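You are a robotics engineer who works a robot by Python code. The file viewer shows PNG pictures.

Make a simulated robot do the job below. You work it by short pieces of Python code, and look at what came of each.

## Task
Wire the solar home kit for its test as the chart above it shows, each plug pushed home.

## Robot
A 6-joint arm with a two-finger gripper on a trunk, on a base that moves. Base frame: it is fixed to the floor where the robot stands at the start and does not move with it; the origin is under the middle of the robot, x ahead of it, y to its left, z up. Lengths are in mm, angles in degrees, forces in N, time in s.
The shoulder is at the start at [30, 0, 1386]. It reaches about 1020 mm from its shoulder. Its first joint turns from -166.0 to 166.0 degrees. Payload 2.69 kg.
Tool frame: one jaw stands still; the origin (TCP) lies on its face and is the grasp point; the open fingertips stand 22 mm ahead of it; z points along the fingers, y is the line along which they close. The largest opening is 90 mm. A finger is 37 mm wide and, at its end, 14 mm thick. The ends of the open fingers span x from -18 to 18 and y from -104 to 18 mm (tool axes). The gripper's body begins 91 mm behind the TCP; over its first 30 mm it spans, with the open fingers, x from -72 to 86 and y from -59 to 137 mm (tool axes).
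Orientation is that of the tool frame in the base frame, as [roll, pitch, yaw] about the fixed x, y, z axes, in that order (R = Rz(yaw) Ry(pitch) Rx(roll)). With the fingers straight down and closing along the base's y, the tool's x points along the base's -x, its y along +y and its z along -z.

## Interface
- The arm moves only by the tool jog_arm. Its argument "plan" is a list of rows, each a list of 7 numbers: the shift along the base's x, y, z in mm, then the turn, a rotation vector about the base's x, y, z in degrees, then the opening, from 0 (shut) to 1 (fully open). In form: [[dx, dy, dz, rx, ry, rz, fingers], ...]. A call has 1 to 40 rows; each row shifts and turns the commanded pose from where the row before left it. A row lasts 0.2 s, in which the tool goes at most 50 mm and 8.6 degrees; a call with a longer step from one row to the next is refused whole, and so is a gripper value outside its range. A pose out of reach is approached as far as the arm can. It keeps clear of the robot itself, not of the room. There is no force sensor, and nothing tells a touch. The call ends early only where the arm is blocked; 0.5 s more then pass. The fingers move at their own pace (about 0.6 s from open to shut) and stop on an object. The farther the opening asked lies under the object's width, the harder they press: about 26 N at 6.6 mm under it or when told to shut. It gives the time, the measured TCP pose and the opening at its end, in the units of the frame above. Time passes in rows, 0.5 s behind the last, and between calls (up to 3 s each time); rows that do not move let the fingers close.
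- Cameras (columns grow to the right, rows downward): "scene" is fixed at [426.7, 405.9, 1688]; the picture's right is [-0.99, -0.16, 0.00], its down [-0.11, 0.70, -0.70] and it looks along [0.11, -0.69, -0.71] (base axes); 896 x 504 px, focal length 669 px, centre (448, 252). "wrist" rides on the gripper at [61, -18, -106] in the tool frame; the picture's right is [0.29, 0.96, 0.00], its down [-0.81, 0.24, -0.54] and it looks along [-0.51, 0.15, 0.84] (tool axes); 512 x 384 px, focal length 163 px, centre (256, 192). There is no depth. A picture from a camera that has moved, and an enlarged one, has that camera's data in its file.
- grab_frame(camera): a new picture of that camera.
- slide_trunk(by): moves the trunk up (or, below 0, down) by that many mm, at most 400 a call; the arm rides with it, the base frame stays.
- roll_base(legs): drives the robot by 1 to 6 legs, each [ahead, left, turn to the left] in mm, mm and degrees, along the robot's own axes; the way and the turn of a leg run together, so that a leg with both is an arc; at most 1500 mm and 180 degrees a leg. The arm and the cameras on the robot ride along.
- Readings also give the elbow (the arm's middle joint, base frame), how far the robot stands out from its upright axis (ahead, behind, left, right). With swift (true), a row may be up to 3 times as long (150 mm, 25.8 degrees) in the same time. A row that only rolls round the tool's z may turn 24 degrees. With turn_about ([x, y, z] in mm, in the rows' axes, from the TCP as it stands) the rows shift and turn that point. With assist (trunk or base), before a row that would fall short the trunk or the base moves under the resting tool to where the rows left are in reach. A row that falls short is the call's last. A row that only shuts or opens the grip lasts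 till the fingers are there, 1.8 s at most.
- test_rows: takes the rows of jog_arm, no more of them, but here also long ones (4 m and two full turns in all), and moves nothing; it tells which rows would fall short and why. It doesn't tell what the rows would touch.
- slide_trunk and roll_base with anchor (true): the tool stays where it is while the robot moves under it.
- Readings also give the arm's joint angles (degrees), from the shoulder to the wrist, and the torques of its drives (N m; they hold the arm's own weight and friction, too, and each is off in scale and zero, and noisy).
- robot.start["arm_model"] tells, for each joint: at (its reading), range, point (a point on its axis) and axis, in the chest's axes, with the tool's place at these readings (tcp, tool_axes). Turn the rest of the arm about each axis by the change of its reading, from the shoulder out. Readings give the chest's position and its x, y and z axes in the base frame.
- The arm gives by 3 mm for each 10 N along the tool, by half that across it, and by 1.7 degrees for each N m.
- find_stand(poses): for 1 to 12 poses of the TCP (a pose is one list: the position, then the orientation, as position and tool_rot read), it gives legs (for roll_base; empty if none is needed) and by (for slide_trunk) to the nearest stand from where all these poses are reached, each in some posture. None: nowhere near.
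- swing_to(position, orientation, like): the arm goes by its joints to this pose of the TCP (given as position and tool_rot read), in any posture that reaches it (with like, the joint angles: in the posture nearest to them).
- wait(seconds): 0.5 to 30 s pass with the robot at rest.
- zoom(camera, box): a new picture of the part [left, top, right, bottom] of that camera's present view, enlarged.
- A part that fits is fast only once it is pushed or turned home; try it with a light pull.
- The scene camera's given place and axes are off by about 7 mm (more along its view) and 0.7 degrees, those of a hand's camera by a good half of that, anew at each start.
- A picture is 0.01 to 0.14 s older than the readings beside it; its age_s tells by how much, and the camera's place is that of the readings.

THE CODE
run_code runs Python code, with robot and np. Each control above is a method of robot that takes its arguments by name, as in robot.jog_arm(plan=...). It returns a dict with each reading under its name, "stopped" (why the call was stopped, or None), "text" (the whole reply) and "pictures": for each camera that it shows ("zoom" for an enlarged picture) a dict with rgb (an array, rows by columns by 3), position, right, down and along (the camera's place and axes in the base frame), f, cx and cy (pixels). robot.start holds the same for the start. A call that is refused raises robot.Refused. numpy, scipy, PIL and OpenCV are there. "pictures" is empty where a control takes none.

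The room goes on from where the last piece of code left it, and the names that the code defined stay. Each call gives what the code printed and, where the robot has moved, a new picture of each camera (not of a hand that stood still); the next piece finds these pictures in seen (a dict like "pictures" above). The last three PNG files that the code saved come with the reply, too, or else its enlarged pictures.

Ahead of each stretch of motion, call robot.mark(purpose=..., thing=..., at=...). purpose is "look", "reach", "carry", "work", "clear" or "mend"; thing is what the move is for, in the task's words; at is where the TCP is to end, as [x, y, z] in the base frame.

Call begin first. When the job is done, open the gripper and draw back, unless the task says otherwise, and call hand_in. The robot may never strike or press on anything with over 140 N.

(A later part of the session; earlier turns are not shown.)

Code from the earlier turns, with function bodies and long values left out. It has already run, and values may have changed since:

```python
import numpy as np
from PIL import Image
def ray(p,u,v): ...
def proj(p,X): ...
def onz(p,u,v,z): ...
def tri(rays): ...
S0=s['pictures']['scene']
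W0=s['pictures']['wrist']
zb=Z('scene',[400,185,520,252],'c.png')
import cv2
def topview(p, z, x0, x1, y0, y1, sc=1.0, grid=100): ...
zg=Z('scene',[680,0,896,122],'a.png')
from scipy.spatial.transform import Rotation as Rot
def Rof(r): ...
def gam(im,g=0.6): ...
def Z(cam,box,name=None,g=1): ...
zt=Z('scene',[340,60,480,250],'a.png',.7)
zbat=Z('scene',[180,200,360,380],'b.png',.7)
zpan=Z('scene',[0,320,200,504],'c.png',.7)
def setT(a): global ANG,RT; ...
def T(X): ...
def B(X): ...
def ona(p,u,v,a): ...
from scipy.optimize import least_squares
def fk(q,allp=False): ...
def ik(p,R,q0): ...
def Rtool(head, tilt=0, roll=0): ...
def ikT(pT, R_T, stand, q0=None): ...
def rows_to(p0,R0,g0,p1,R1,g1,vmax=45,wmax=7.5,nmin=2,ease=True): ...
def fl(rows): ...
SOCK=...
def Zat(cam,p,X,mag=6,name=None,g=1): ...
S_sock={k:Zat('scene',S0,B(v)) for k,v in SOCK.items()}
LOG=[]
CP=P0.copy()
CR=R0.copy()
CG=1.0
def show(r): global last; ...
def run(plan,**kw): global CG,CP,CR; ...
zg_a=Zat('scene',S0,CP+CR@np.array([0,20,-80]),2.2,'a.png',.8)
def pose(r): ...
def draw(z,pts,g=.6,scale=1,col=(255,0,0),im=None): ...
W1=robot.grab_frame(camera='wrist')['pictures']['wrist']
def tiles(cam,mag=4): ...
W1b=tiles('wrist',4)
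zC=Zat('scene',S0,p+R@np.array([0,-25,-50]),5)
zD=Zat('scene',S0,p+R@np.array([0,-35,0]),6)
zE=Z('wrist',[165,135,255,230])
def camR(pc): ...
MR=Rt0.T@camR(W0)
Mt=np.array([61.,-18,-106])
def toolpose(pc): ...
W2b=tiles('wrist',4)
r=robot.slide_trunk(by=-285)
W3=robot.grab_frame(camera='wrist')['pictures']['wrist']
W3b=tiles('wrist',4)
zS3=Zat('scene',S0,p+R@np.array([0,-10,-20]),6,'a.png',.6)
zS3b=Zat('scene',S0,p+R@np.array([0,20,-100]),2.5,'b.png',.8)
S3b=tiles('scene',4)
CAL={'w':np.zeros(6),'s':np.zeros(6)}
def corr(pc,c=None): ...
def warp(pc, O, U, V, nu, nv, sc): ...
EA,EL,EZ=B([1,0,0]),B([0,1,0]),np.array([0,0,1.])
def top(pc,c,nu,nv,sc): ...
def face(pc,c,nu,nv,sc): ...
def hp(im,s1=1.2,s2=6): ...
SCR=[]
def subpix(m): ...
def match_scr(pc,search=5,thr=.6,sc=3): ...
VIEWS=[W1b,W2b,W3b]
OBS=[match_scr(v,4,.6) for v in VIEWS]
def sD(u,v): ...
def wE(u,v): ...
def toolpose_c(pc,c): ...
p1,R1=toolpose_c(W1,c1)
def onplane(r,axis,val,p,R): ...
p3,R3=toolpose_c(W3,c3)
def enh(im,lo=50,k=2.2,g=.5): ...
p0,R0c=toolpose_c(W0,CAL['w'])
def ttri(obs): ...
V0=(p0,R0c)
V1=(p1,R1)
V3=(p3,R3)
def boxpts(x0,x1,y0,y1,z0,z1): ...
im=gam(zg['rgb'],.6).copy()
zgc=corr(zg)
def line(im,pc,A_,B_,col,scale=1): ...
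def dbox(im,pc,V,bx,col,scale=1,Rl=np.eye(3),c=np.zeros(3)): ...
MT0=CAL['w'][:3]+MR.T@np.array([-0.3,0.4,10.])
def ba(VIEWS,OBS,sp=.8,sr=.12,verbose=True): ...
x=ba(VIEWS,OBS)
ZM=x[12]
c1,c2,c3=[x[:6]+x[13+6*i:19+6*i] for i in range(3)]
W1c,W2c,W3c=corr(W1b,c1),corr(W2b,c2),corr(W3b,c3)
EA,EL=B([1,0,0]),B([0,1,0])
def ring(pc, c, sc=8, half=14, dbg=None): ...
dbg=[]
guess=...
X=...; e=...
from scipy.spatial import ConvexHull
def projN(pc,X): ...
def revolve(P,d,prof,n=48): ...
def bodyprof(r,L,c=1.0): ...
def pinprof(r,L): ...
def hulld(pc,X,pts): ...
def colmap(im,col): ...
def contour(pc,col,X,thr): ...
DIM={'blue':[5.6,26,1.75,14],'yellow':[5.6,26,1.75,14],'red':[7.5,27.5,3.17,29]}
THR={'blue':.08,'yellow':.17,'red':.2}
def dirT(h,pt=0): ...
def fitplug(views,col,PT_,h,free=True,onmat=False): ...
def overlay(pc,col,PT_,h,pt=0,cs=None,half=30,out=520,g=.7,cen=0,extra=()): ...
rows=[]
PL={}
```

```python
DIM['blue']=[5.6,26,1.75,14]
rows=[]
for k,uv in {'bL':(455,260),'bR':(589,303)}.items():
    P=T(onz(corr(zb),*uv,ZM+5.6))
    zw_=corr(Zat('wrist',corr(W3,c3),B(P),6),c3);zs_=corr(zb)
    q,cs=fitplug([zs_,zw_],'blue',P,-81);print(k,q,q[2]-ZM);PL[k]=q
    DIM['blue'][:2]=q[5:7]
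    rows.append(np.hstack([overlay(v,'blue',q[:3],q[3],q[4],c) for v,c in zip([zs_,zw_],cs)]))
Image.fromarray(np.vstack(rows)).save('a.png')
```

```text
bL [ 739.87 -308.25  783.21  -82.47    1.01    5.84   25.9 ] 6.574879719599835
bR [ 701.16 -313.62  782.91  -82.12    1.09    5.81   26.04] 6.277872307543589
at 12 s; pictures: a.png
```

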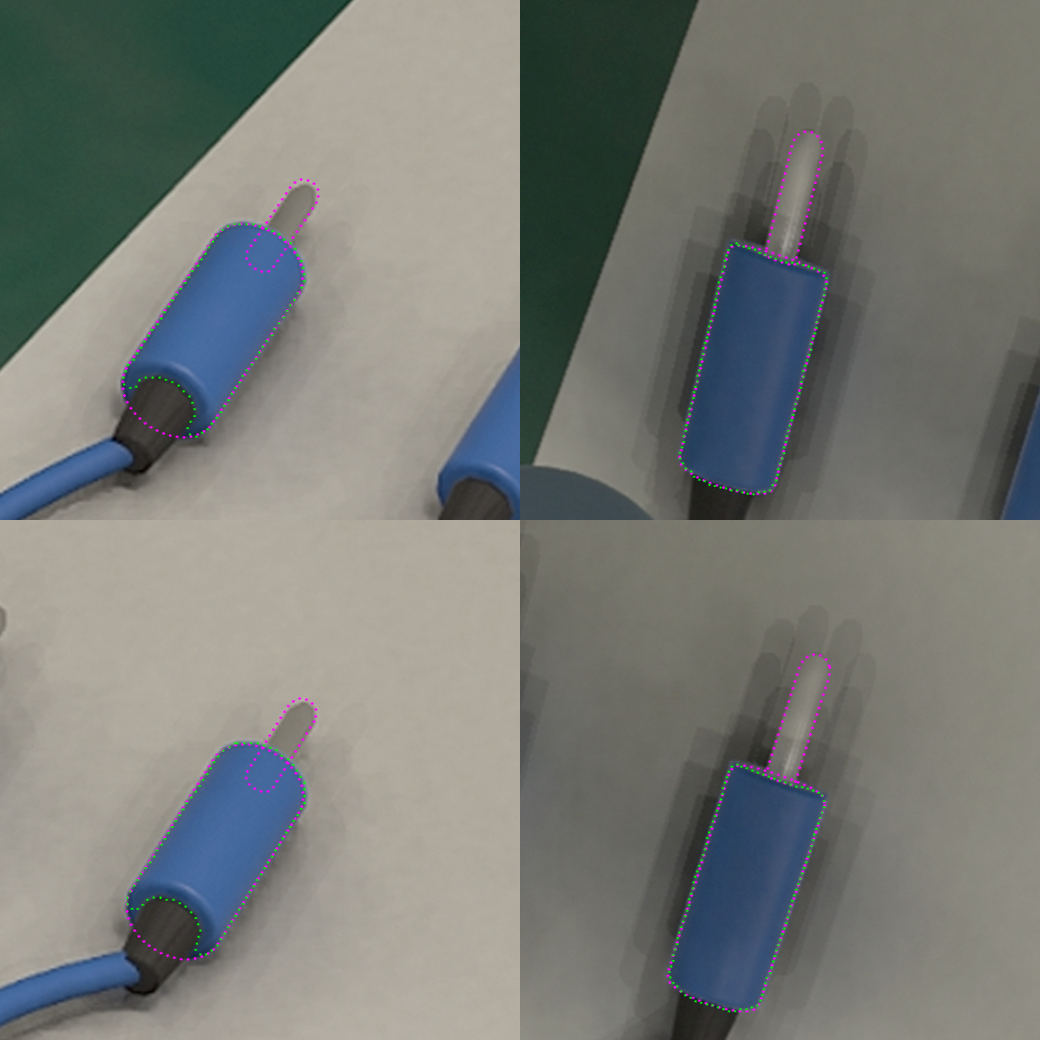

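```python
DIM['blue']=[5.85,26,1.75,14]
# reference patches on the socket faces (ring and label)
FACE=[]
for k in SOCK:
    FACE.append((k,SOCK[k].copy(),24,24))
    FACE.append((k,SOCK[k]+np.array([0,0,22.]),{'sol':52,'pan':52,'bulb':44,'tube':44}.get(k,22),22))
def match_face(pc,c=None,search=3,thr=.75,sc=5):
    out=[];Pc=corr(pc,c)
    for k,X,w,h in FACE:
        Xb=B(X);D=Pc['position']-Xb
        if -D@Pc['along']<10 or -(D@EA)/np.linalg.norm(D)<.16 or np.linalg.norm(D)>450: continue
        q=proj(Pc,Xb)
        if not(5<q[0]<pc['rgb'].shape[1]-5 and 5<q[1]<pc['rgb'].shape[0]-5): continue
        nu,nv,m=w*sc,h*sc,search*sc
        f_=lambda im:cv2.GaussianBlur(im.astype('f4').min(2),(0,0),1.5)
        t=f_(face(corr(S_sock[k]),X,nu,nv,sc));im=f_(face(Pc,X,nu+2*m,nv+2*m,sc))
        i,j,v=subpix(cv2.matchTemplate(im,t,cv2.TM_CCOEFF_NORMED))
        if v>thr: out.append((Xb,proj(Pc,Xb-EL*(i-m)/sc-EZ*(j-m)/sc)))
    return out
SCRX={k:onz(corr(S3b),*SCR[k][0],ZM) for k in range(len(SCR))}
LOC=[]
def locate(verbose=True):
    global WM,WC,W_,PM,RM
    W_=robot.grab_frame(camera='wrist')['pictures']['wrist'];WM=tiles('wrist',4)
    o=match_scr(WM,4,.6);obs=[(SCRX[k],uv) for k,uv in o.items()];fo=match_face(WM);obs+=fo
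    X=np.array([a for a,b in obs]);U=np.array([b for a,b in obs])
    def f(d):
        Pc=corr(WM,CAL['w']+d);dist=np.linalg.norm(X-Pc['position'],axis=1)
        sig=np.hypot(.2,.08*650/dist)
        return np.r_[((projN(Pc,X)-U)/sig[:,None]).ravel(),d[:3]/1.5,d[3:]/.2]
    r=least_squares(f,np.zeros(6),loss='soft_l1');r=least_squares(f,r.x,loss='cauchy',f_scale=2)
    sd=np.sqrt(np.diag(np.linalg.inv(r.jac.T@r.jac)))
    WC=CAL['w']+r.x;PM,RM=toolpose_c(W_,WC)
    LOC.append(dict(d=r.x,P=PM,R=RM,CP=CP.copy(),CR=CR.copy(),W=W_,last=last))
    if verbose:
        print(f'located with {len(o)}+{len(fo)} marks, med {np.median(abs(r.fun[:-6])):.2f}, d',r.x,'sd',sd)
        print('  tool (bench)',T(PM),'vs cmd',T(PM-CP),'rot vs cmd',T(Rot.from_matrix(RM@CR.T).as_rotvec(degrees=True)))
    return PM,RM
last=r
locate();CP,CR=PM.copy(),RM.copy()
def grasp_pose(q,col,fwd,roll,xs=21.,clear=1.2,up=0.):
    # q: shoulder point (bench), heading. Fixed tip on the mat, fixed face 'clear' from the body
    r_=DIM[col][0]+.1
    RT_=Rtool(q[3] if fwd else q[3]+180,0,roll);R=RT@RT_
    zt_=22-(r_+ (r_+clear)*np.sin(np.radians(roll)))/np.cos(np.radians(roll))
    loc=np.array([xs if fwd else -xs,-(r_+clear),zt_+up])
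    return B([q[0],q[1],ZM+r_])-R@loc,R,loc
Pg,Rg,loc=grasp_pose([*PL['bL'][:3],-82.3],'blue',True,7)
print(T(Pg),loc,'tip',T(Pg+Rg@np.array([0,0,22])))
robot.mark(purpose='reach',thing='blue lead plug',at=[float(v) for v in Pg])
Pa=Pg-Rg[:,2]*17
r=run(rows_to(CP,CR,CG,Pa,Rg,0.19,vmax=35))
locate()
```

```text
located with 21+2 marks, med 0.36, d [-0.21  0.23 -0.33  0.05  0.01 -0.04] sd [0.11 0.09 0.05 0.01 0.02 0.01]
  tool (bench) [ 696.44 -286.88  916.57] vs cmd [  89.18 -294.67 -283.43] rot vs cmd [  0.35  -0.35 -24.08]
[ 731.85 -288.15  798.47] [21.   -7.15 15.13] tip [ 729.19 -288.51  776.63]
t 12.9 stop None posT [ 731.23 -287.36  815.  ] rot [172.8, 0.0, -105.7] gap 17.2 q [21.0, 54.7, 0.0, 83.1, -4.7, 48.4, -116.4] tau [0.8, -28.98, -0.54, -7.98, -0.11, 0.01, -0.1]
   meas-cmd (bench) [-2.67  0.51 -0.34] rot [-0.03  0.2   0.1 ]
located with 11+0 marks, med 0.63, d [ 0.52 -0.37 -0.91  0.15 -0.11 -0.14] sd [0.16 0.19 0.18 0.04 0.02 0.03]
  tool (bench) [ 733.76 -287.4   815.12] vs cmd [-0.14  0.47 -0.22] rot vs cmd [-0.03 -0.04  0.22]
at 13 s; pictures: scene, wrist, 152_zoom.png, 153_zoom.png, 154_zoom.png
```

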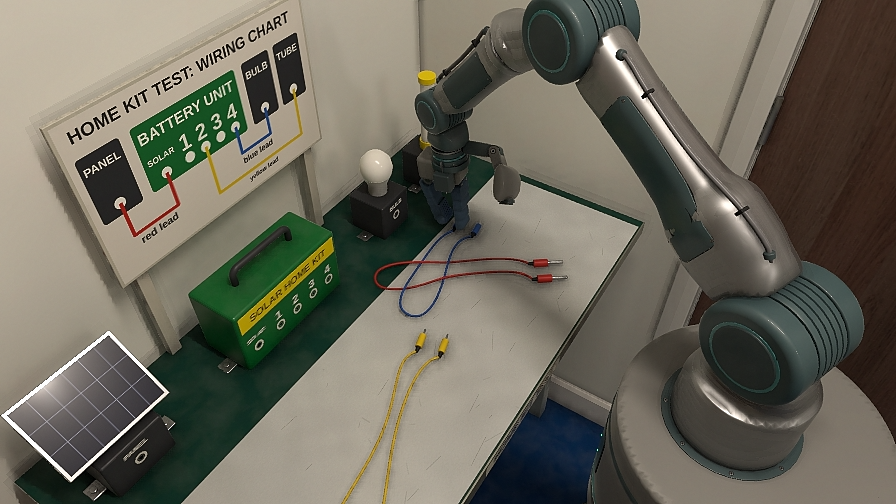

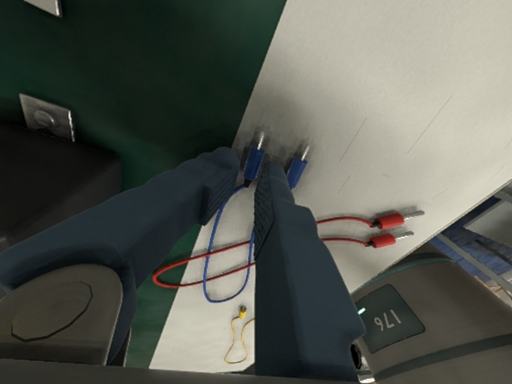

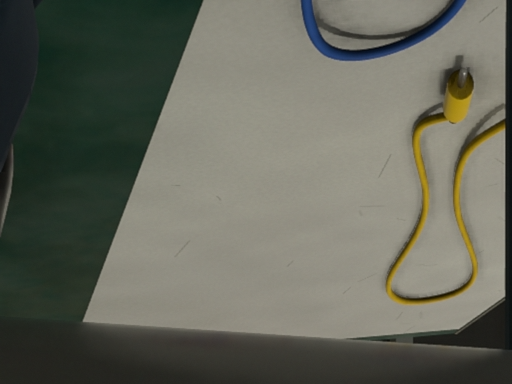

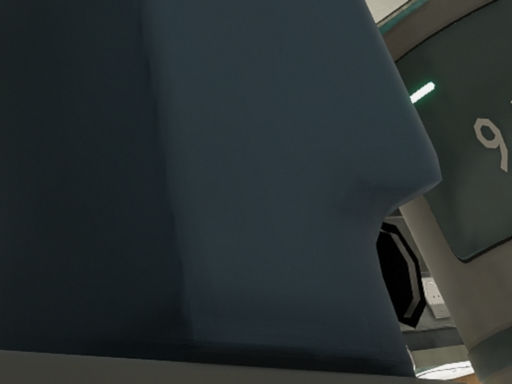

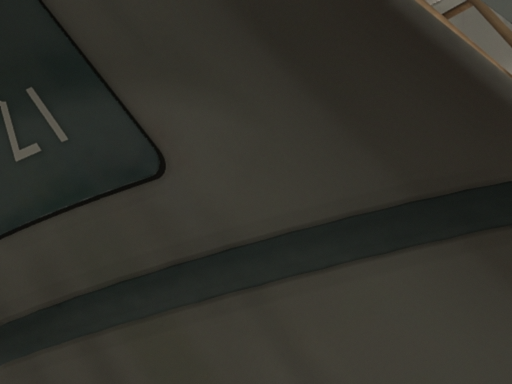

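```python
def WZ(X,mag=6): return corr(Zat('wrist',corr(W_,WC),X,mag),WC)
def SZ(X,mag=6): return corr(Zat('scene',corr(S0),X,mag))
q=PL['bL']
zw_=WZ(B(q[:3])-dirT(q[3])*10,4);zs_=SZ(B(q[:3]))
ex=[PM+RM@np.array(t) for t in [(18,1,22),(-18,1,22),(15.6,0,22),(-15.6,0,22)]]
Image.fromarray(np.hstack([overlay(v,'blue',q[:3],q[3],0,half=42,out=700,cen=-12,extra=ex,g=.55) for v in (zs_,zw_)])).save('a.png')
print('shoulder in tool',RM.T@(B(q[:3])-PM),RM.T@dirT(q[3]))
```

```text
shoulder in tool [21.47 -7.02 31.31] [1.   0.01 0.  ]
at 13 s; pictures: a.png
```

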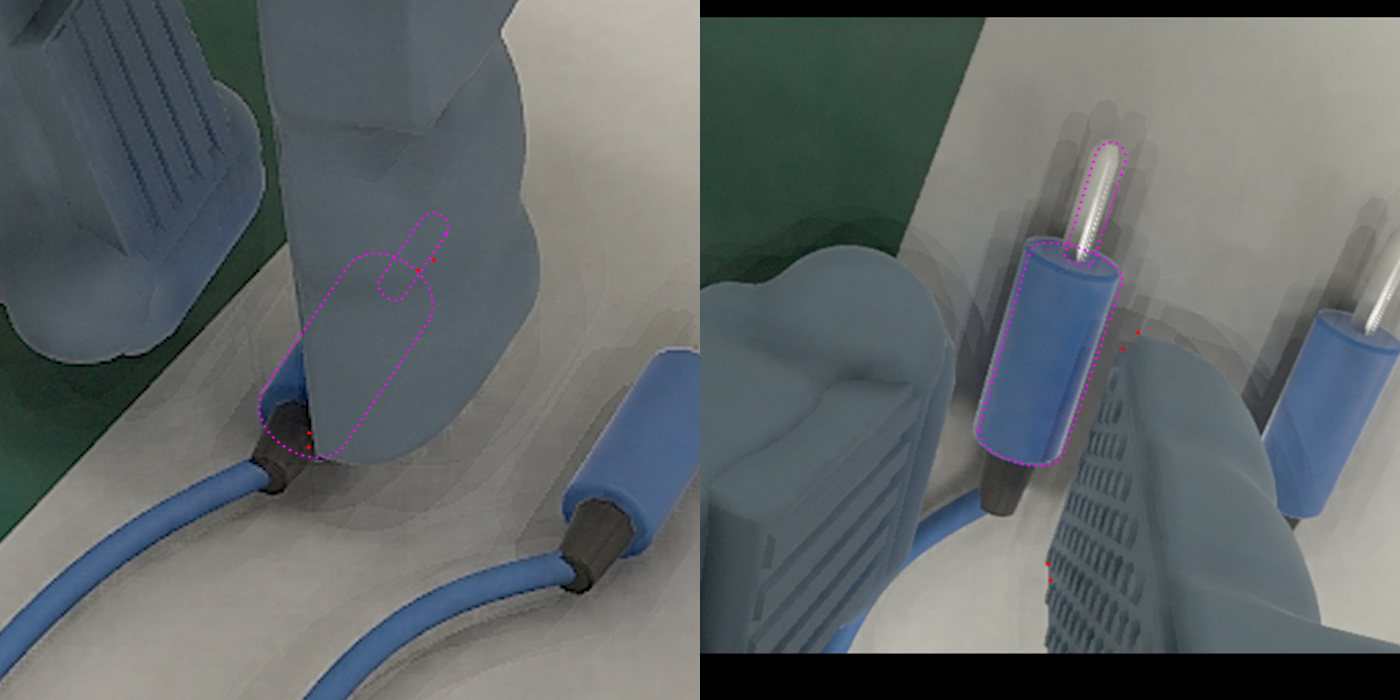

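```python
def rel(dp,R1=None,g=None,**kw):
    return rows_to(CP,CR,CG,CP+np.array(dp),CR if R1 is None else R1,CG if g is None else g,**kw)
def grip(g): return [[0,0,0,0,0,0,g]]
plan=rel(RM@np.array([0.2,-0.5,16.4]),nmin=4)+grip(CG)+grip(0)+grip(0)
r=run(plan)
locate()
zw_=WZ(B(q[:3])-dirT(q[3])*10,4);zs_=SZ(B(q[:3]))
ex=[PM+RM@np.array(t) for t in [(18,1,22),(-18,1,22),(15.6,0,22),(-15.6,0,22)]]
Image.fromarray(np.hstack([overlay(v,'blue',q[:3],q[3],0,half=42,out=700,cen=-12,extra=ex,g=.55) for v in (zs_,zw_)])).save('a.png')
print('tip',T(PM+RM@np.array([0,0,22])))
```

```text
t 14.9 stop None posT [ 730.06 -289.17  800.7 ] rot [172.9, 0.0, -105.5] gap 0.1 q [21.1, 56.0, 0.0, 83.1, -4.8, 47.0, -116.3] tau [0.09, -25.04, -0.43, -7.03, 0.23, -0.23, -0.12]
   meas-cmd (bench) [-2.4  -0.89  1.7 ] rot [-0.01  0.1   0.3 ]
located with 5+0 marks, med 0.52, d [-0.07  0.48 -1.8   0.05  0.16 -0.16] sd [0.17 0.22 0.29 0.08 0.06 0.05]
  tool (bench) [ 732.26 -287.7   800.85] vs cmd [-0.2   0.59  1.85] rot vs cmd [-0.03 -0.06  0.39]
tip [ 729.62 -288.08  779.01]
at 15 s; pictures: scene, wrist, a.png
```

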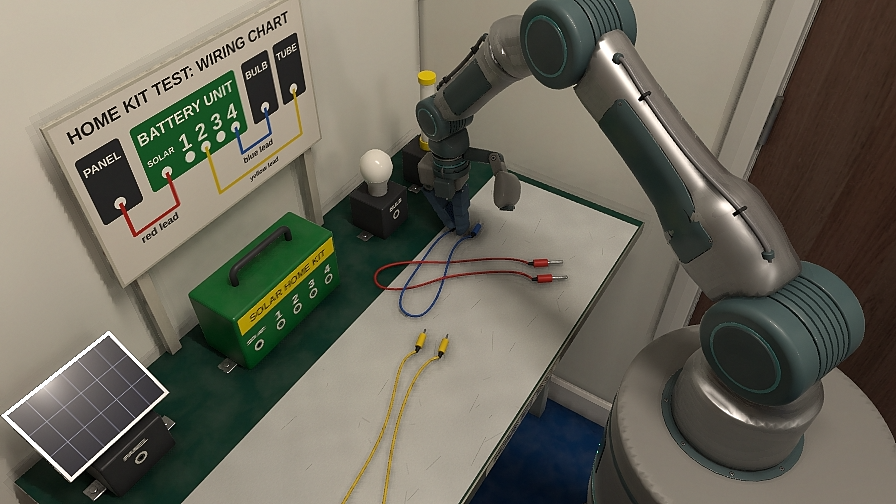

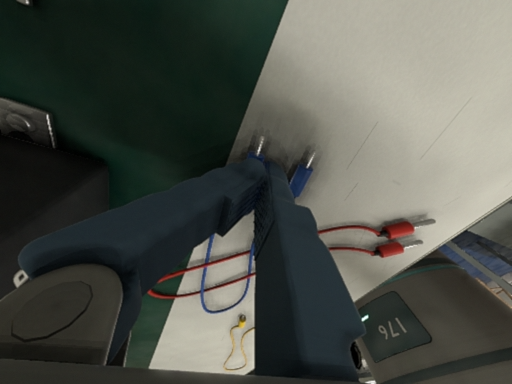

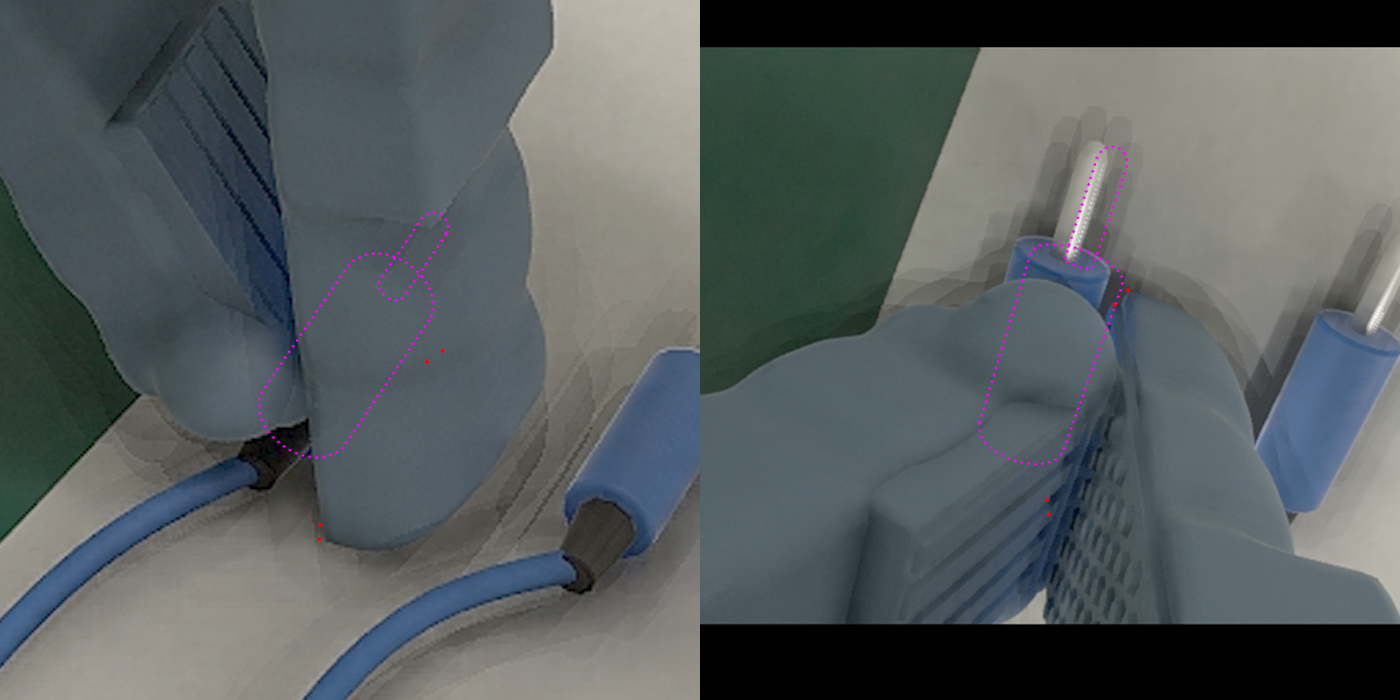

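```python
def edge_off(Pc,X,n,t,sc=6,hw=5):
    im=warp(Pc,X,n,t,2*hw*sc,8*sc,sc).astype(float)
    pr=im.mean(0);a=pr[:2*sc].mean(0);b=pr[-2*sc:].mean(0)   # a: mat side, b: green side
    if not(a.min()>45 and np.ptp(a)<.25*a.max() and b[1]>1.5*b[0] and b[1]>b[2] and a[0]>3*b[0]): return None
    if im[:,:2*sc,0].std()>.12*a[0]: return None
    g=(pr[:,0]-b[0])/(a[0]-b[0]);i=np.argmax(g<.5)
    if i<1: return None
    return (i-1+(g[i-1]-.5)/(g[i-1]-g[i])+.5)/sc-hw
Sc=corr(S3b);EDG=[]
cB=T(onz(corr(S0),498,172,ZM));print(cB)
for n,t,P,rng in [(EA,EL,cB,np.arange(15,860,20)),(-EL,-EA,cB,np.arange(15,310,20))]:
    o=[(s_,edge_off(Sc,B(P)+t*s_,n,t)) for s_ in rng];o=np.array([a for a in o if a[1] is not None])
    k=np.polyfit(*o.T,1);m=abs(np.polyval(k,o[:,0])-o[:,1])<.3;k=np.polyfit(*o[m].T,1);print(k,m.sum(),np.std(np.polyval(k,o[m,0])-o[m,1]))
    EDG+=[(B(P)+t*s_+n*np.polyval(k,s_),n,t) for s_ in rng]
def solve_loc(WM,verbose=True):
    o=match_scr(WM,4,.5);obs=[(SCRX[k],uv) for k,uv in o.items()];fo=match_face(WM);obs+=fo
    X=np.array([a for a,b in obs]);U=np.array([b for a,b in obs])
    Pc=corr(WM);eo=[]
    for Xe,n,t in EDG:
        if (Xe-Pc['position'])@Pc['along']<20 or np.linalg.norm(Xe-Pc['position'])>420: continue
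        e=edge_off(Pc,Xe,n,t)
        if e is not None: eo.append((Xe,n,proj(Pc,Xe+n*e)))
    def f(d):
        Pc=corr(WM,CAL['w']+d);dist=np.linalg.norm(X-Pc['position'],axis=1)
        sig=np.hypot(.25,.15*650/dist)
        er=[(onz(Pc,*uv,ZM)-Xe)@n/(.15+np.linalg.norm(Xe-Pc['position'])/1000) for Xe,n,uv in eo]
        return np.r_[((projN(Pc,X)-U)/sig[:,None]).ravel(),er,d[:3]/1.2,d[3:]/.12]
    r=least_squares(f,np.zeros(6),loss='soft_l1');r=least_squares(f,r.x,loss='cauchy',f_scale=2)
    sd=np.sqrt(np.diag(np.linalg.inv(r.jac.T@r.jac)))
    if verbose: print(f'located with {len(o)}+{len(fo)}+{len(eo)} marks, med {np.median(abs(r.fun[:-6])):.2f}, d',r.x,'sd',sd)
    return r.x
def locate(verbose=True):
    global WM,WC,W_,PM,RM
    W_=robot.grab_frame(camera='wrist')['pictures']['wrist'];WM=tiles('wrist',4)
    d=solve_loc(WM,verbose);WC=CAL['w']+d;PM,RM=toolpose_c(W_,WC)
    LOC.append(dict(d=d,P=PM,R=RM,CP=CP.copy(),CR=CR.copy(),W=W_,last=last))
    if verbose: print('  tool (bench)',T(PM),'vs cmd',T(PM-CP),'rot vs cmd',T(Rot.from_matrix(RM@CR.T).as_rotvec(degrees=True)),'tip height',(PM+RM@np.array([0,0,22]))[2]-ZM)
    return PM,RM
solve_loc(W3b);locate()
zw_=WZ(B(q[:3])-dirT(q[3])*10,6);zs_=SZ(B(q[:3]))
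Gc={'w':zw_,'s':zs_,'P':PM,'R':RM}
Image.fromarray(enh(cv2.resize(zs_['rgb'][80:400,280:600],None,fx=3,fy=3,interpolation=cv2.INTER_CUBIC),60,2.6)).save('a.png')
Image.fromarray(enh(cv2.resize(zw_['rgb'],None,fx=2.5,fy=2.5,interpolation=cv2.INTER_CUBIC),50,2.6)).save('b.png')
```

```text
[ 756.83 -487.36  776.63]
[0.   1.82] 38 0.020069760585703336
[0.   0.88] 15 0.012713564736116683
located with 21+2+22 marks, med 0.17, d [-0.23  0.18 -0.3   0.04  0.02 -0.04] sd [0.15 0.13 0.06 0.02 0.03 0.01]
located with 6+0+7 marks, med 0.52, d [-0.01  0.2  -1.34  0.09  0.22 -0.04] sd [0.16 0.26 0.17 0.06 0.05 0.04]
  tool (bench) [ 732.05 -287.83  800.31] vs cmd [-0.41  0.45  1.3 ] rot vs cmd [-0.12  0.03  0.33] tip height 1.8411138119543011
at 15 s; pictures: a.png, b.png
```

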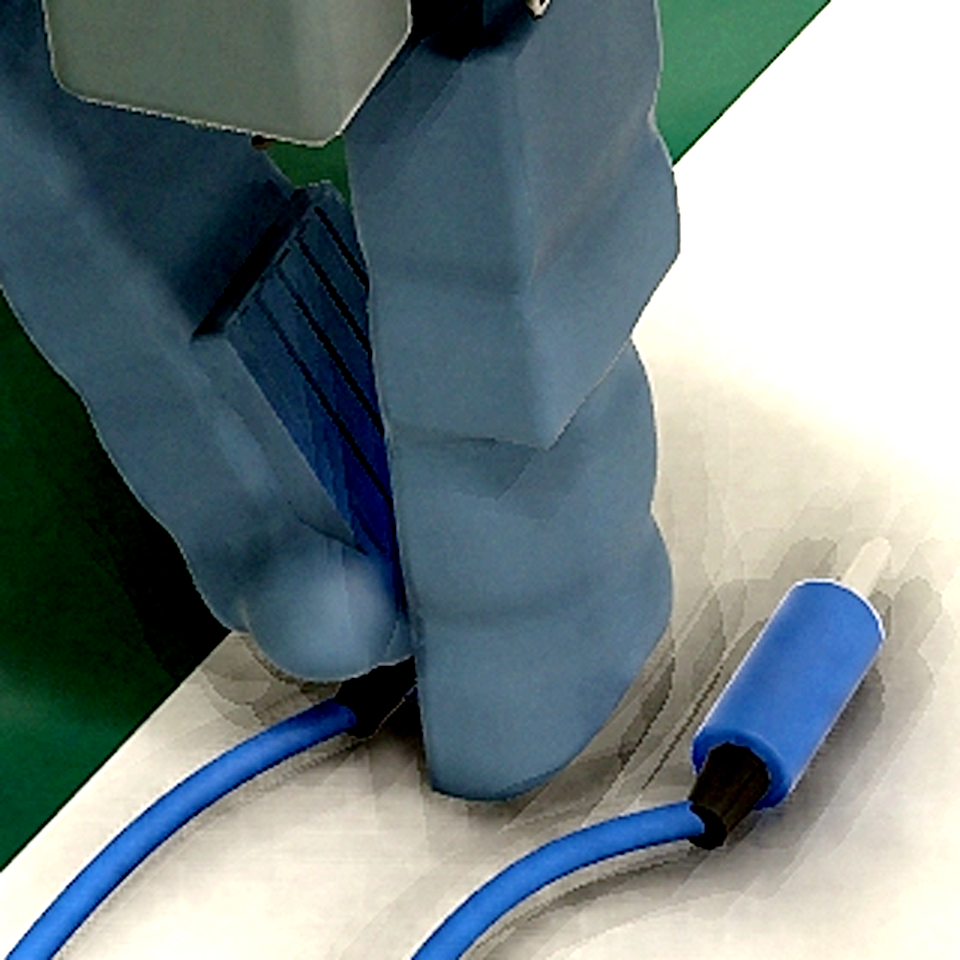

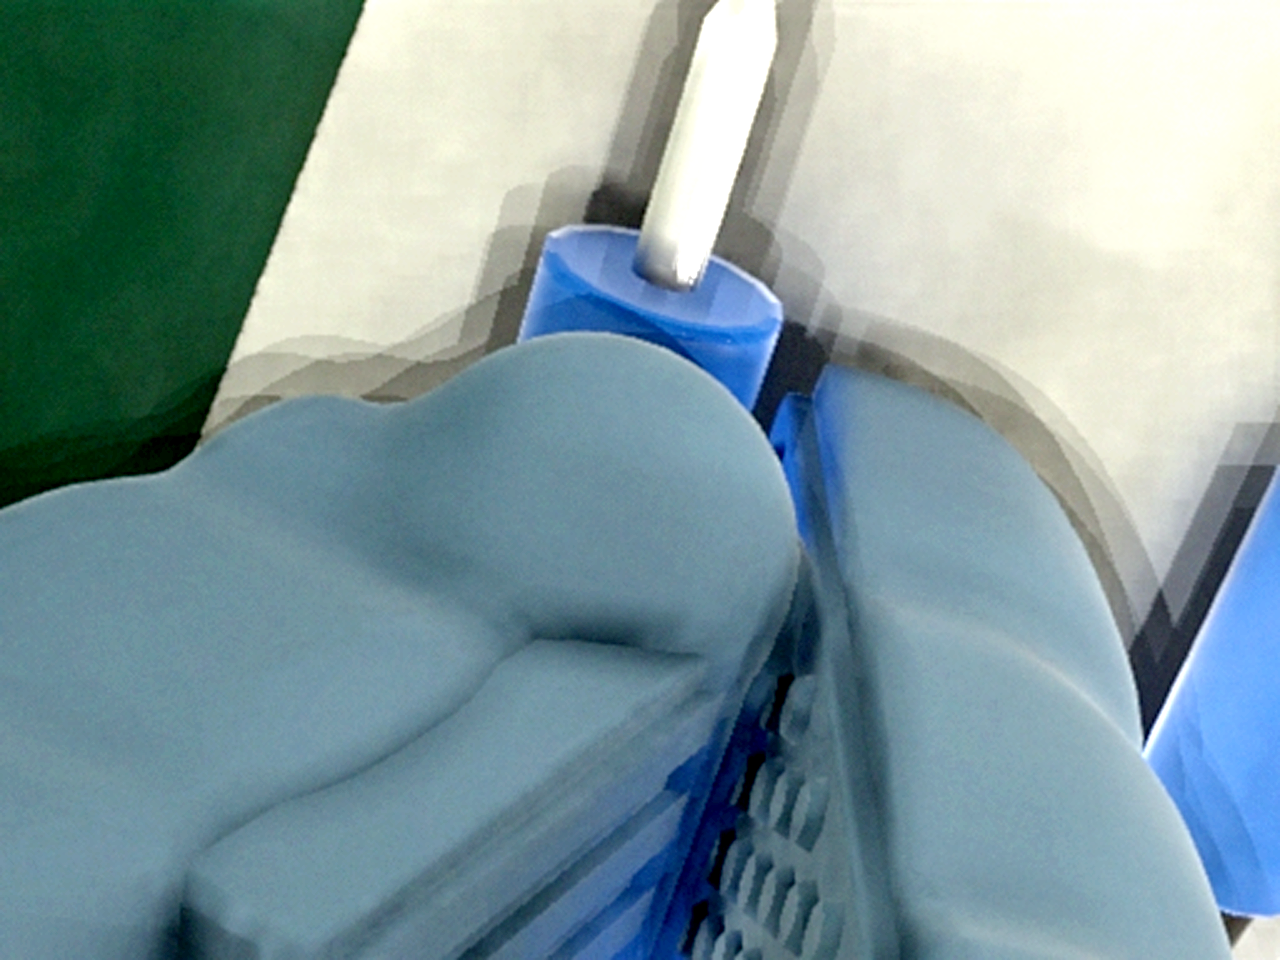

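```python
p1,R1=toolpose_c(W1,c1);zEc=corr(zE,c1);zDc=corr(zD)
for xx in (8,10,12,14):
    print(xx,'shut wrist',onplane(ray(zw_,600/2.5,531/2.5),0,xx,PM,RM),'scene',onplane(ray(zs_,280+325/3,80+604/3),0,-xx,PM,RM),
      '| 26: wrist',onplane(wE(655,225),0,xx,p1,R1),'scene',onplane(sD(490,672),0,-xx,p1,R1))
print('ridge top corner shut',onplane(ray(zs_,280+225/3,80+338/3),0,-13,PM,RM),'fixed corner',onplane(ray(zs_,280+431/3,80+791/3),0,-18,PM,RM))
print('facet edge shut',onplane(ray(zw_,803/2.5,560/2.5),0,13,PM,RM),'ridge tip',onplane(ray(zw_,703/2.5,657/2.5),0,13,PM,RM),'26:',onplane(wE(760,287),0,13,p1,R1))
print('plug shoulder',onplane(ray(zw_,667/2.5,275/2.5),0,21.5,PM,RM),T(onz(zw_,667/2.5,275/2.5,ZM+6)))
print(LOG[-2]['joint torques'],LOG[-1]['joint torques'])
```

```text
8 shut wrist [ 8.   -8.18 16.54] scene [ -8.   -14.22   7.35] | 26: wrist [  8.   -40.54  22.33] scene [ -8.   -38.5   14.81]
10 shut wrist [10.   -8.69 12.11] scene [-10.   -13.07   5.43] | 26: wrist [ 10.   -39.79  17.68] scene [-10.   -38.31  12.82]
12 shut wrist [12.   -9.21  7.69] scene [-12.   -11.93   3.52] | 26: wrist [ 12.   -39.04  13.03] scene [-12.   -38.11  10.84]
14 shut wrist [14.   -9.73  3.27] scene [-14.   -10.78   1.61] | 26: wrist [ 14.   -38.29   8.38] scene [-14.   -37.91   8.86]
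ridge top corner shut [-13.   -19.01 -32.37] fixed corner [-18.     1.39  21.69]
facet edge shut [13.    0.47  8.26] ridge tip [13.   -4.8  -4.28] 26: [ 13.   -30.59   5.36]
plug shoulder [21.5  -8.68 17.33] [ 741.63 -308.41  782.63]
[0.8, -28.98, -0.54, -7.98, -0.11, 0.01, -0.1] [0.09, -25.04, -0.43, -7.03, 0.23, -0.23, -0.12]
at 15 s; pictures: none, as the robot has not moved
```

```python
zCc=corr(zC);p3,R3=toolpose_c(W3,c3)
for zb_ in (-85,-90,-95,-100):
    print(zb_,'+x edge',onplane(ray(corr(W1,c1),128,362),2,zb_,p1,R1),'-x edge',onplane(ray(zCc,520/1.5,260/1.5),2,zb_,p1,R1),'corner',onplane(ray(zCc,352/1.5,235/1.5),2,zb_-4,p1,R1))
for uv in [(318,300),(333,190),(360,420),(385,500),(418,600),(447,720)]:
    print('finger outer',onplane(ray(zCc,uv[0]/1.5,uv[1]/1.5),0,-10,p1,R1))
print('knuckle',onplane(sD(335,635),0,-11,p1,R1),onplane(wE(465,215),0,11,p1,R1))
for uv in [(332,20),(1025,20),(590,90)]: print('upper',onplane(ray(zCc,uv[0]/1.5,uv[1]/1.5),0,-10,p1,R1))
for n,uv in [('bulb FR top',(440,340)),('bulb FL top',(374,399))]: print(n,ona(corr(zt),*uv,833.5))
print('bulb',ona(corr(zt),358,282,872.5),43/corr(zt)['f']*np.linalg.norm(B((872,-223,920))-corr(zt)['position']),'tube top',ona(corr(zt),493,42,872.5))
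zH=Zat('scene',corr(S0),PM+RM@np.array([0,-20,-90]),4,'a.png',.7)
```

```text
-85 +x edge [ -1.62 -34.78 -85.  ] -x edge [-13.02 -38.01 -85.  ] corner [-12.53 -61.47 -89.  ]
-90 +x edge [ 25.21 -28.87 -90.  ] -x edge [-19.09 -37.41 -90.  ] corner [-18.65 -60.6  -94.  ]
-95 +x edge [ 52.04 -22.95 -95.  ] -x edge [-25.16 -36.81 -95.  ] corner [-24.78 -59.74 -99.  ]
-100 +x edge [  78.86  -17.04 -100.  ] -x edge [ -31.23  -36.21 -100.  ] corner [ -30.91  -58.88 -104.  ]
finger outer [-10.   -67.76 -75.18]
finger outer [-10.   -63.76 -94.89]
finger outer [-10.   -63.75 -52.67]
finger outer [-10.   -61.41 -37.03]
finger outer [-10.   -58.11 -16.74]
finger outer [-10.   -55.61   8.8 ]
knuckle [-11.   -50.1    7.78] [ 11.   -50.48   8.73]
upper [ -10.    -61.2  -123.74]
upper [ -10.     33.14 -124.07]
upper [ -10.    -26.76 -112.2 ]
bulb FR top [ 833.5  -261.84  853.63]
bulb FL top [ 833.5  -182.66  855.65]
bulb [ 872.5  -222.83  915.06] 30.130305117565182 tube top [ 872.5 -393.  1018. ]
at 15 s; pictures: a.png
```

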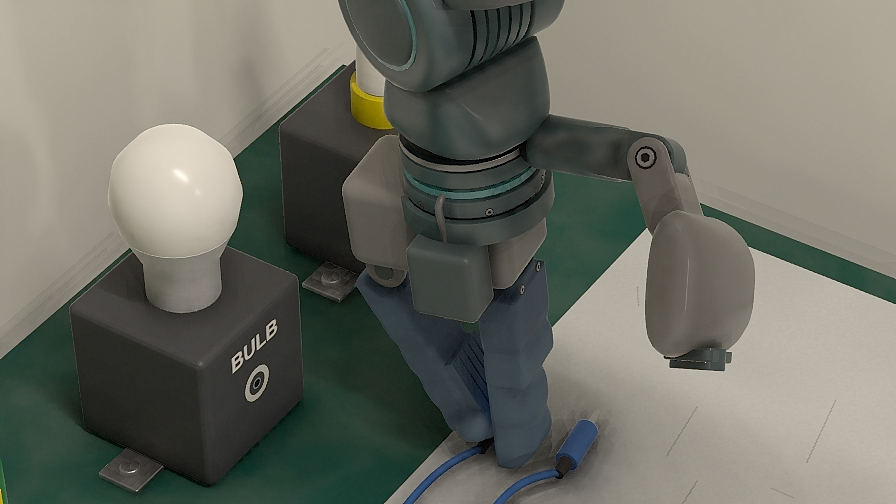

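```python
def bx(x0,x1,y0,y1,z0,z1,st=5):
    g=np.stack(np.meshgrid(*[np.linspace(a,b,int(np.ceil((b-a)/st))+1) for a,b in ((x0,x1),(y0,y1),(z0,z1))],indexing='ij'),-1).reshape(-1,3)
    m=np.isin(g[:,0],[x0,x1])|np.isin(g[:,1],[y0,y1])|np.isin(g[:,2],[z0,z1]);return g[m]
def cyl(r_,z0,z1): 
    t=np.linspace(0,2*np.pi,40);return np.array([[r_*np.cos(a),r_*np.sin(a),z] for a in t for z in np.linspace(z0,z1,8)])
rs_=np.random.default_rng(0).normal(size=(600,3));rs_/=np.linalg.norm(rs_,axis=1)[:,None]
PARTS={'housing':bx(-19,19,-61,25,-130,-89),'block':bx(-48,-19,-18,16,-125,-87),'ring':cyl(40,-160,-115),'bulge':cyl(47,-215,-160),'j6':rs_*60+[0,0,-238],
 'cam':bx(52,86,-38,2,-140,-96),'pod':bx(-34,34,-21,21,-34,34)@Rot.from_euler('y',40,degrees=True).as_matrix().T+[-30,116,-122],'bracket':bx(-25,5,40,100,-185,-155),'fixed':np.vstack([bx(-18,18,0,8,12,22),bx(-18,18,0,18,-20,12),bx(-18,18,0,25,-90,-20)])}
def jaw(g):
    a=np.arcsin((48.6-10.2-g*1.077)/94)-np.arcsin(10.4/94)
    P=np.vstack([bx(-14,14,-68,-45,-85,-60),bx(-14,14,-62,-36,-60,-20),bx(-18,18,-56,-29,-20,14)])-[0,-48.6,-84]
    return P@Rot.from_euler('x',-a).as_matrix().T+[0,-48.6,-84]
def dbx(P,lo,hi):
    q_=np.abs(P-(np.array(lo)+hi)/2)-(np.array(hi)-lo)/2;return np.linalg.norm(np.maximum(q_,0),axis=1)+np.minimum(q_.max(1),0)
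def dcap(P,a,b,r_):
    a=np.array(a,float);b=np.array(b,float);t=np.clip((P-a)@(b-a)/max((b-a)@(b-a),1e-9),0,1);return np.linalg.norm(P-a-t[:,None]*(b-a),axis=1)-r_
Rp=Rot.from_euler('y',-43.2,degrees=True).as_matrix()
OBST={'bulbbox':lambda P:dbx(P,(832.5,-263,700),(912.5,-183,857)),'bulb':lambda P:np.minimum(dcap(P,(872.5,-223,915),(872.5,-223,915),30.5),dcap(P,(872.5,-223,857),(872.5,-223,900),18)),
 'tubebox':lambda P:dbx(P,(832.5,-433,700),(912.5,-353,857)),'tube':lambda P:dcap(P,(872.5,-393,857),(872.5,-393,1018),16),
 'battery':lambda P:dbx(P,(832.5,-52,700),(932.5,178,908)),'handle':lambda P:dcap(P,(882,4,943),(882,124,943),7.5),'legs':lambda P:np.minimum(dcap(P,(882,4,908),(882,4,943),7.5),dcap(P,(882,124,908),(882,124,943),7.5)),
 'panbox':lambda P:dbx(P,(832.5,328,700),(930,428,857)),'panel':lambda P:dbx((P-[847,378,860])@Rp,(0,-80,-6),(120,80,2)),'chart':lambda P:950-P[:,0],'wall':lambda P:P[:,1]+520}
def clearance(P,R,g=10,n=3):
    out=[]
    for k,pts in list(PARTS.items())+[('jaw',jaw(g))]:
        X=(P+pts@R.T)@RT
        for o,f in OBST.items(): out.append((round(float(f(X).min()),1),k,o))
    return sorted(out)[:n]
qL=[741.6,-308.4,0,-82.3]
Pg,Rg,loc=grasp_pose(qL,'blue',True,21,xs=21.5,clear=.8);print(T(Pg),loc,clearance(Pg,Rg,14),clearance(Pg-Rg[:,2]*20,Rg,14))
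Pg2,Rg2,_=grasp_pose(PL['bR'],'blue',False,21,xs=21.5,clear=.8);print(clearance(Pg2,Rg2,14))
def ins_pose(k,fwd,roll,gap=0,xs=21.5,loc=None):
    R=RT@Rtool(0 if fwd else 180,0,roll);loc=np.array([xs if fwd else -xs,-5.5,14]) if loc is None else loc
    return B(SOCK[k]-[gap,0,0])-R@loc,R
STAND=(*T([110.1,-99.6,0])[:2],-24.35+23.5,1103.3)
for k,fwd,rolls in [('bulb',1,(15,21,25,30)),('tube',1,(15,21,25,30)),('4',0,(0,10,21)),('2',0,(0,10,21)),('sol',0,(0,10,21)),('pan',0,(0,10,21))]:
    for ro in rolls:
        P,R=ins_pose(k,fwd,ro);qq,e=ikT(T(P),RT.T@R,STAND,None if fwd else [0,55,0,80,0,45,0]);print(k,ro,clearance(P,R,8,4),qq.round(),round(e))
```

```text
[ 737.1  -287.31  797.17] [21.5  -6.75 13.04] [(5.2, 'jaw', 'bulbbox'), (9.2, 'housing', 'bulbbox'), (20.3, 'housing', 'bulb')] [(3.9, 'jaw', 'bulbbox'), (11.2, 'housing', 'bulb'), (20.2, 'housing', 'bulbbox')]
[(71.4, 'pod', 'tube'), (73.2, 'pod', 'bulb'), (76.5, 'pod', 'tubebox')]
bulb 15 [(-6.9, 'cam', 'bulb'), (3.4, 'fixed', 'bulbbox'), (3.4, 'jaw', 'bulbbox'), (11.6, 'ring', 'bulb')] [  10.   56.    0.   79.  -21.   44. -175.] 0
bulb 21 [(2.9, 'cam', 'bulb'), (3.4, 'fixed', 'bulbbox'), (3.4, 'jaw', 'bulbbox'), (13.3, 'fixed', 'bulb')] [   7.   56.    0.   80.  -30.   45. -167.] 0
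bulb 25 [(3.4, 'fixed', 'bulbbox'), (3.4, 'jaw', 'bulbbox'), (9.7, 'cam', 'bulb'), (14.4, 'fixed', 'bulb')] [   6.   57.    0.   80.  -36.   46. -161.] 0
bulb 30 [(3.4, 'fixed', 'bulbbox'), (3.4, 'jaw', 'bulbbox'), (16.9, 'fixed', 'bulb'), (18.3, 'cam', 'bulb')] [   4.   58.    0.   80.  -42.   48. -155.] 0
tube 15 [(3.4, 'fixed', 'tubebox'), (3.4, 'jaw', 'tubebox'), (5.1, 'cam', 'tube'), (10.9, 'bulge', 'tube')] [  23.   63.    0.   64.  -18.   49. -193.] 0
tube 21 [(3.4, 'fixed', 'tubebox'), (3.4, 'jaw', 'tubebox'), (16.3, 'cam', 'tube'), (18.8, 'ring', 'tube')] [  21.   62.    0.   67.  -27.   46. -184.] 0
tube 25 [(3.4, 'fixed', 'tubebox'), (3.4, 'jaw', 'tubebox'), (23.5, 'cam', 'tube'), (24.4, 'ring', 'tube')] [  20.   62.    0.   68.  -34.   45. -178.] 0
tube 30 [(3.4, 'fixed', 'tubebox'), (3.4, 'jaw', 'tubebox'), (27.4, 'fixed', 'tube'), (31.6, 'jaw', 'bulbbox')] [  19.   62.    0.   70.  -41.   45. -170.] 0
4 0 [(-3.8, 'pod', 'handle'), (-3.1, 'pod', 'battery'), (-2.2, 'pod', 'legs'), (3.5, 'fixed', 'battery')] [-3. 54.  0. 81.  0. 44.  2.] 0
4 10 [(3.5, 'fixed', 'battery'), (3.5, 'jaw', 'battery'), (6.1, 'block', 'battery'), (6.4, 'pod', 'handle')] [  1.  55.   0.  81.  14.  45. -12.] 0
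4 21 [(3.5, 'fixed', 'battery'), (3.5, 'jaw', 'battery'), (5.5, 'block', 'battery'), (7.8, 'housing', 'battery')] [  5.  56.   0.  81.  28.  49. -25.] 0
2 0 [(-3.2, 'pod', 'battery'), (3.5, 'fixed', 'battery'), (3.5, 'jaw', 'battery'), (9.7, 'block', 'battery')] [-10.  55.   0.  79.   0.  46.   9.] 0
2 10 [(2.5, 'housing', 'battery'), (3.5, 'fixed', 'battery'), (3.5, 'jaw', 'battery'), (6.0, 'block', 'battery')] [-7. 55.  0. 81. 15. 44. -5.] 0
2 21 [(-1.5, 'block', 'battery'), (2.5, 'housing', 'battery'), (3.5, 'fixed', 'battery'), (3.5, 'jaw', 'battery')] [ -2.  56.   0.  81.  30.  47. -20.] 0
sol 0 [(3.4, 'fixed', 'battery'), (3.4, 'jaw', 'battery'), (9.6, 'block', 'battery'), (11.8, 'housing', 'battery')] [-18.  58.   0.  74.   0.  49.  17.] 0
sol 10 [(2.4, 'housing', 'battery'), (3.4, 'fixed', 'battery'), (3.4, 'jaw', 'battery'), (5.8, 'block', 'battery')] [-14.  57.   0.  77.  14.  45.   4.] 0
sol 21 [(-1.6, 'block', 'battery'), (2.4, 'housing', 'battery'), (3.4, 'fixed', 'battery'), (3.4, 'jaw', 'battery')] [-10.  57.   0.  79.  30.  45. -12.] 0
pan 0 [(3.3, 'fixed', 'panbox'), (3.3, 'jaw', 'panbox'), (16.4, 'fixed', 'panel'), (17.3, 'jaw', 'panel')] [-35.  78.   0.  31.   0.  71.  34.] 0
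pan 10 [(3.3, 'fixed', 'panbox'), (3.3, 'jaw', 'panbox'), (16.4, 'fixed', 'panel'), (18.2, 'jaw', 'panel')] [-32.  71.   0.  46.  10.  58.  26.] 0
pan 21 [(3.3, 'fixed', 'panbox'), (3.3, 'jaw', 'panbox'), (16.4, 'fixed', 'panel'), (20.3, 'jaw', 'panel')] [-29.  67.   0.  56.  25.  50.  13.] 0
at 15 s; pictures: none, as the robot has not moved
```

```python
def setg(rows,g): return [[*r_[:6],g] for r_ in rows]
def gv(mm): return (mm-0.1)/91.5
robot.mark(purpose='mend',thing='blue lead plug',at=[float(v) for v in Pg])
Pa=Pg-Rg[:,2]*17
P1_=CP+[0,0,13]
plan=rows_to(CP,CR,0,P1_,CR,0,ease=False,nmin=1)+setg(rows_to(P1_,CR,0,Pa,Rg,0,nmin=3),gv(13.5))
r=run(plan);locate()
def look_plug(col,q,fwd=True,views='w',**kw):
    global zw_,zs_
    zw_=WZ(B(q[:3])-dirT(q[3])*8,4);zs_=SZ(B(q[:3]))
    vs=[{'w':zw_,'s':zs_}[v] for v in views]
    qq,cs=fitplug(vs,col,q[:3],q[3],free=False,**kw)
    ex=[PM+RM@np.array(t) for t in [(18,1,22),(-18,1,22)]]
    cd=dict(zip(views,cs))
    Image.fromarray(np.hstack([overlay(v,col,qq[:3],qq[3],qq[4],cd.get(k),half=42,out=700,cen=-8,extra=ex,g=.55) for k,v in (('s',zs_),('w',zw_))])).save('a.png')
    print('plug',qq,'in tool',RM.T@(B(qq[:3])-PM),RM.T@dirT(qq[3],qq[4]))
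    return qq
qL=look_plug('blue',[741.6,-308.4,ZM+5.9,-82.3],onmat=True)
```

```text
t 16.3 stop None posT [ 741.9  -285.55  814.2 ] rot [158.8, 0.2, -105.8] gap 12.8 q [18.3, 63.3, 0.0, 66.7, -10.1, 69.1, -111.8] tau [0.71, -30.92, -0.37, -8.8, -0.33, 0.32, -0.04]
   meas-cmd (bench) [-1.24  0.94  1.16] rot [0.17 0.22 0.  ]
located with 15+0+9 marks, med 0.34, d [-0.01 -0.23 -0.95 -0.02  0.04 -0.1 ] sd [0.12 0.19 0.12 0.03 0.03 0.02]
  tool (bench) [ 743.44 -286.18  813.3 ] vs cmd [0.3  0.31 0.26] rot vs cmd [0.09 0.07 0.18] tip height 16.139892263398792
plug [ 741.41 -307.84  782.39  -81.87   -0.      5.75   26.  ] in tool [21.23 -6.45 30.61] [ 1. -0. -0.]
at 16 s; pictures: scene, wrist, a.png
```

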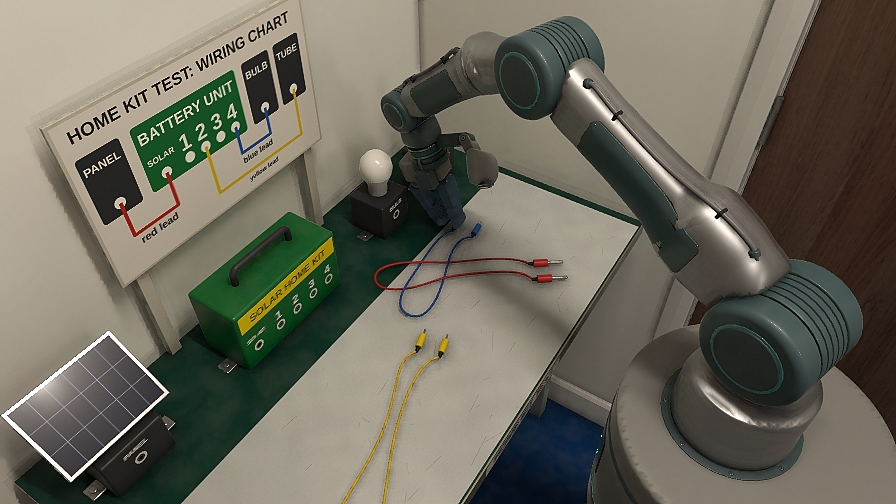

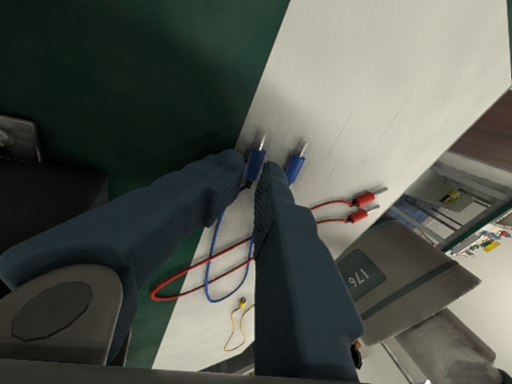

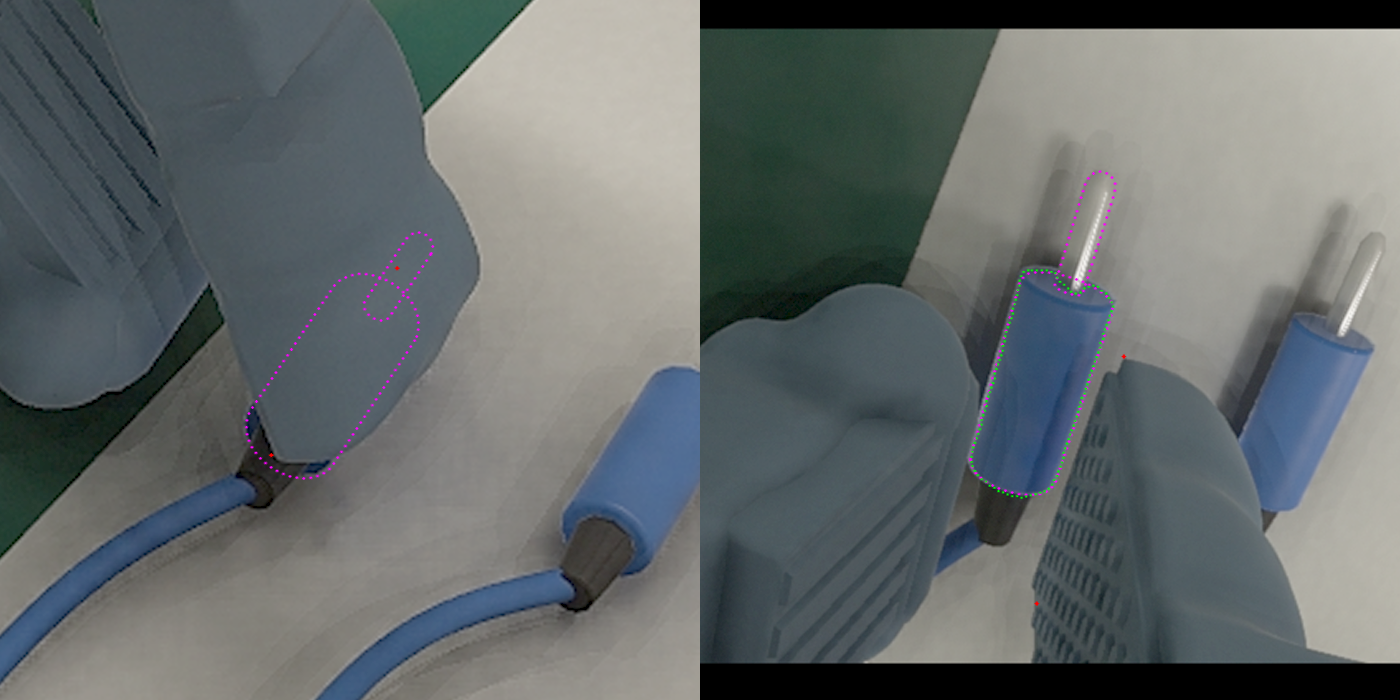

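```python
h=(PM+RM@np.array([0,0,22]))[2]-ZM
plan=rel(RM@np.array([-0.3,0.3,h/RM[2,2]*-1-1.0]),nmin=4)
plan+=[[0,0,-1.0,0,0,0,gv(9.2)],[0,0,-1.6,0,0,0,gv(9.2)],[0,0,0,0,0,0,gv(9.2)],[0,0,0,0,0,0,gv(9.2)]]+grip(gv(3.6))
r=run(plan);locate()
qq=look_plug('blue',qL)
```

```text
t 18.4 stop None posT [ 737.63 -286.53  800.5 ] rot [158.9, 0.1, -105.8] gap 7.9 q [18.5, 64.2, 0.0, 67.3, -10.2, 67.6, -111.6] tau [2.61, -24.57, -0.31, -4.75, -0.27, -0.17, -0.12]
   meas-cmd (bench) [0.61 0.48 5.16] rot [0.09 0.11 0.  ]
located with 16+0+7 marks, med 0.46, d [-0.15  0.11 -0.54  0.04  0.04  0.02] sd [0.11 0.18 0.12 0.03 0.02 0.02]
  tool (bench) [ 739.43 -286.35  799.45] vs cmd [2.41 0.66 4.11] rot vs cmd [ 0.07 -0.01  0.2 ] tip height 2.2781389014728575
plug [ 797.35 -335.1   874.88  -46.77   43.89    0.5    26.  ] in tool [ 56.15 -20.28 -88.63] [ 0.59 -0.14 -0.8 ]
at 18 s; pictures: scene, wrist, a.png
```

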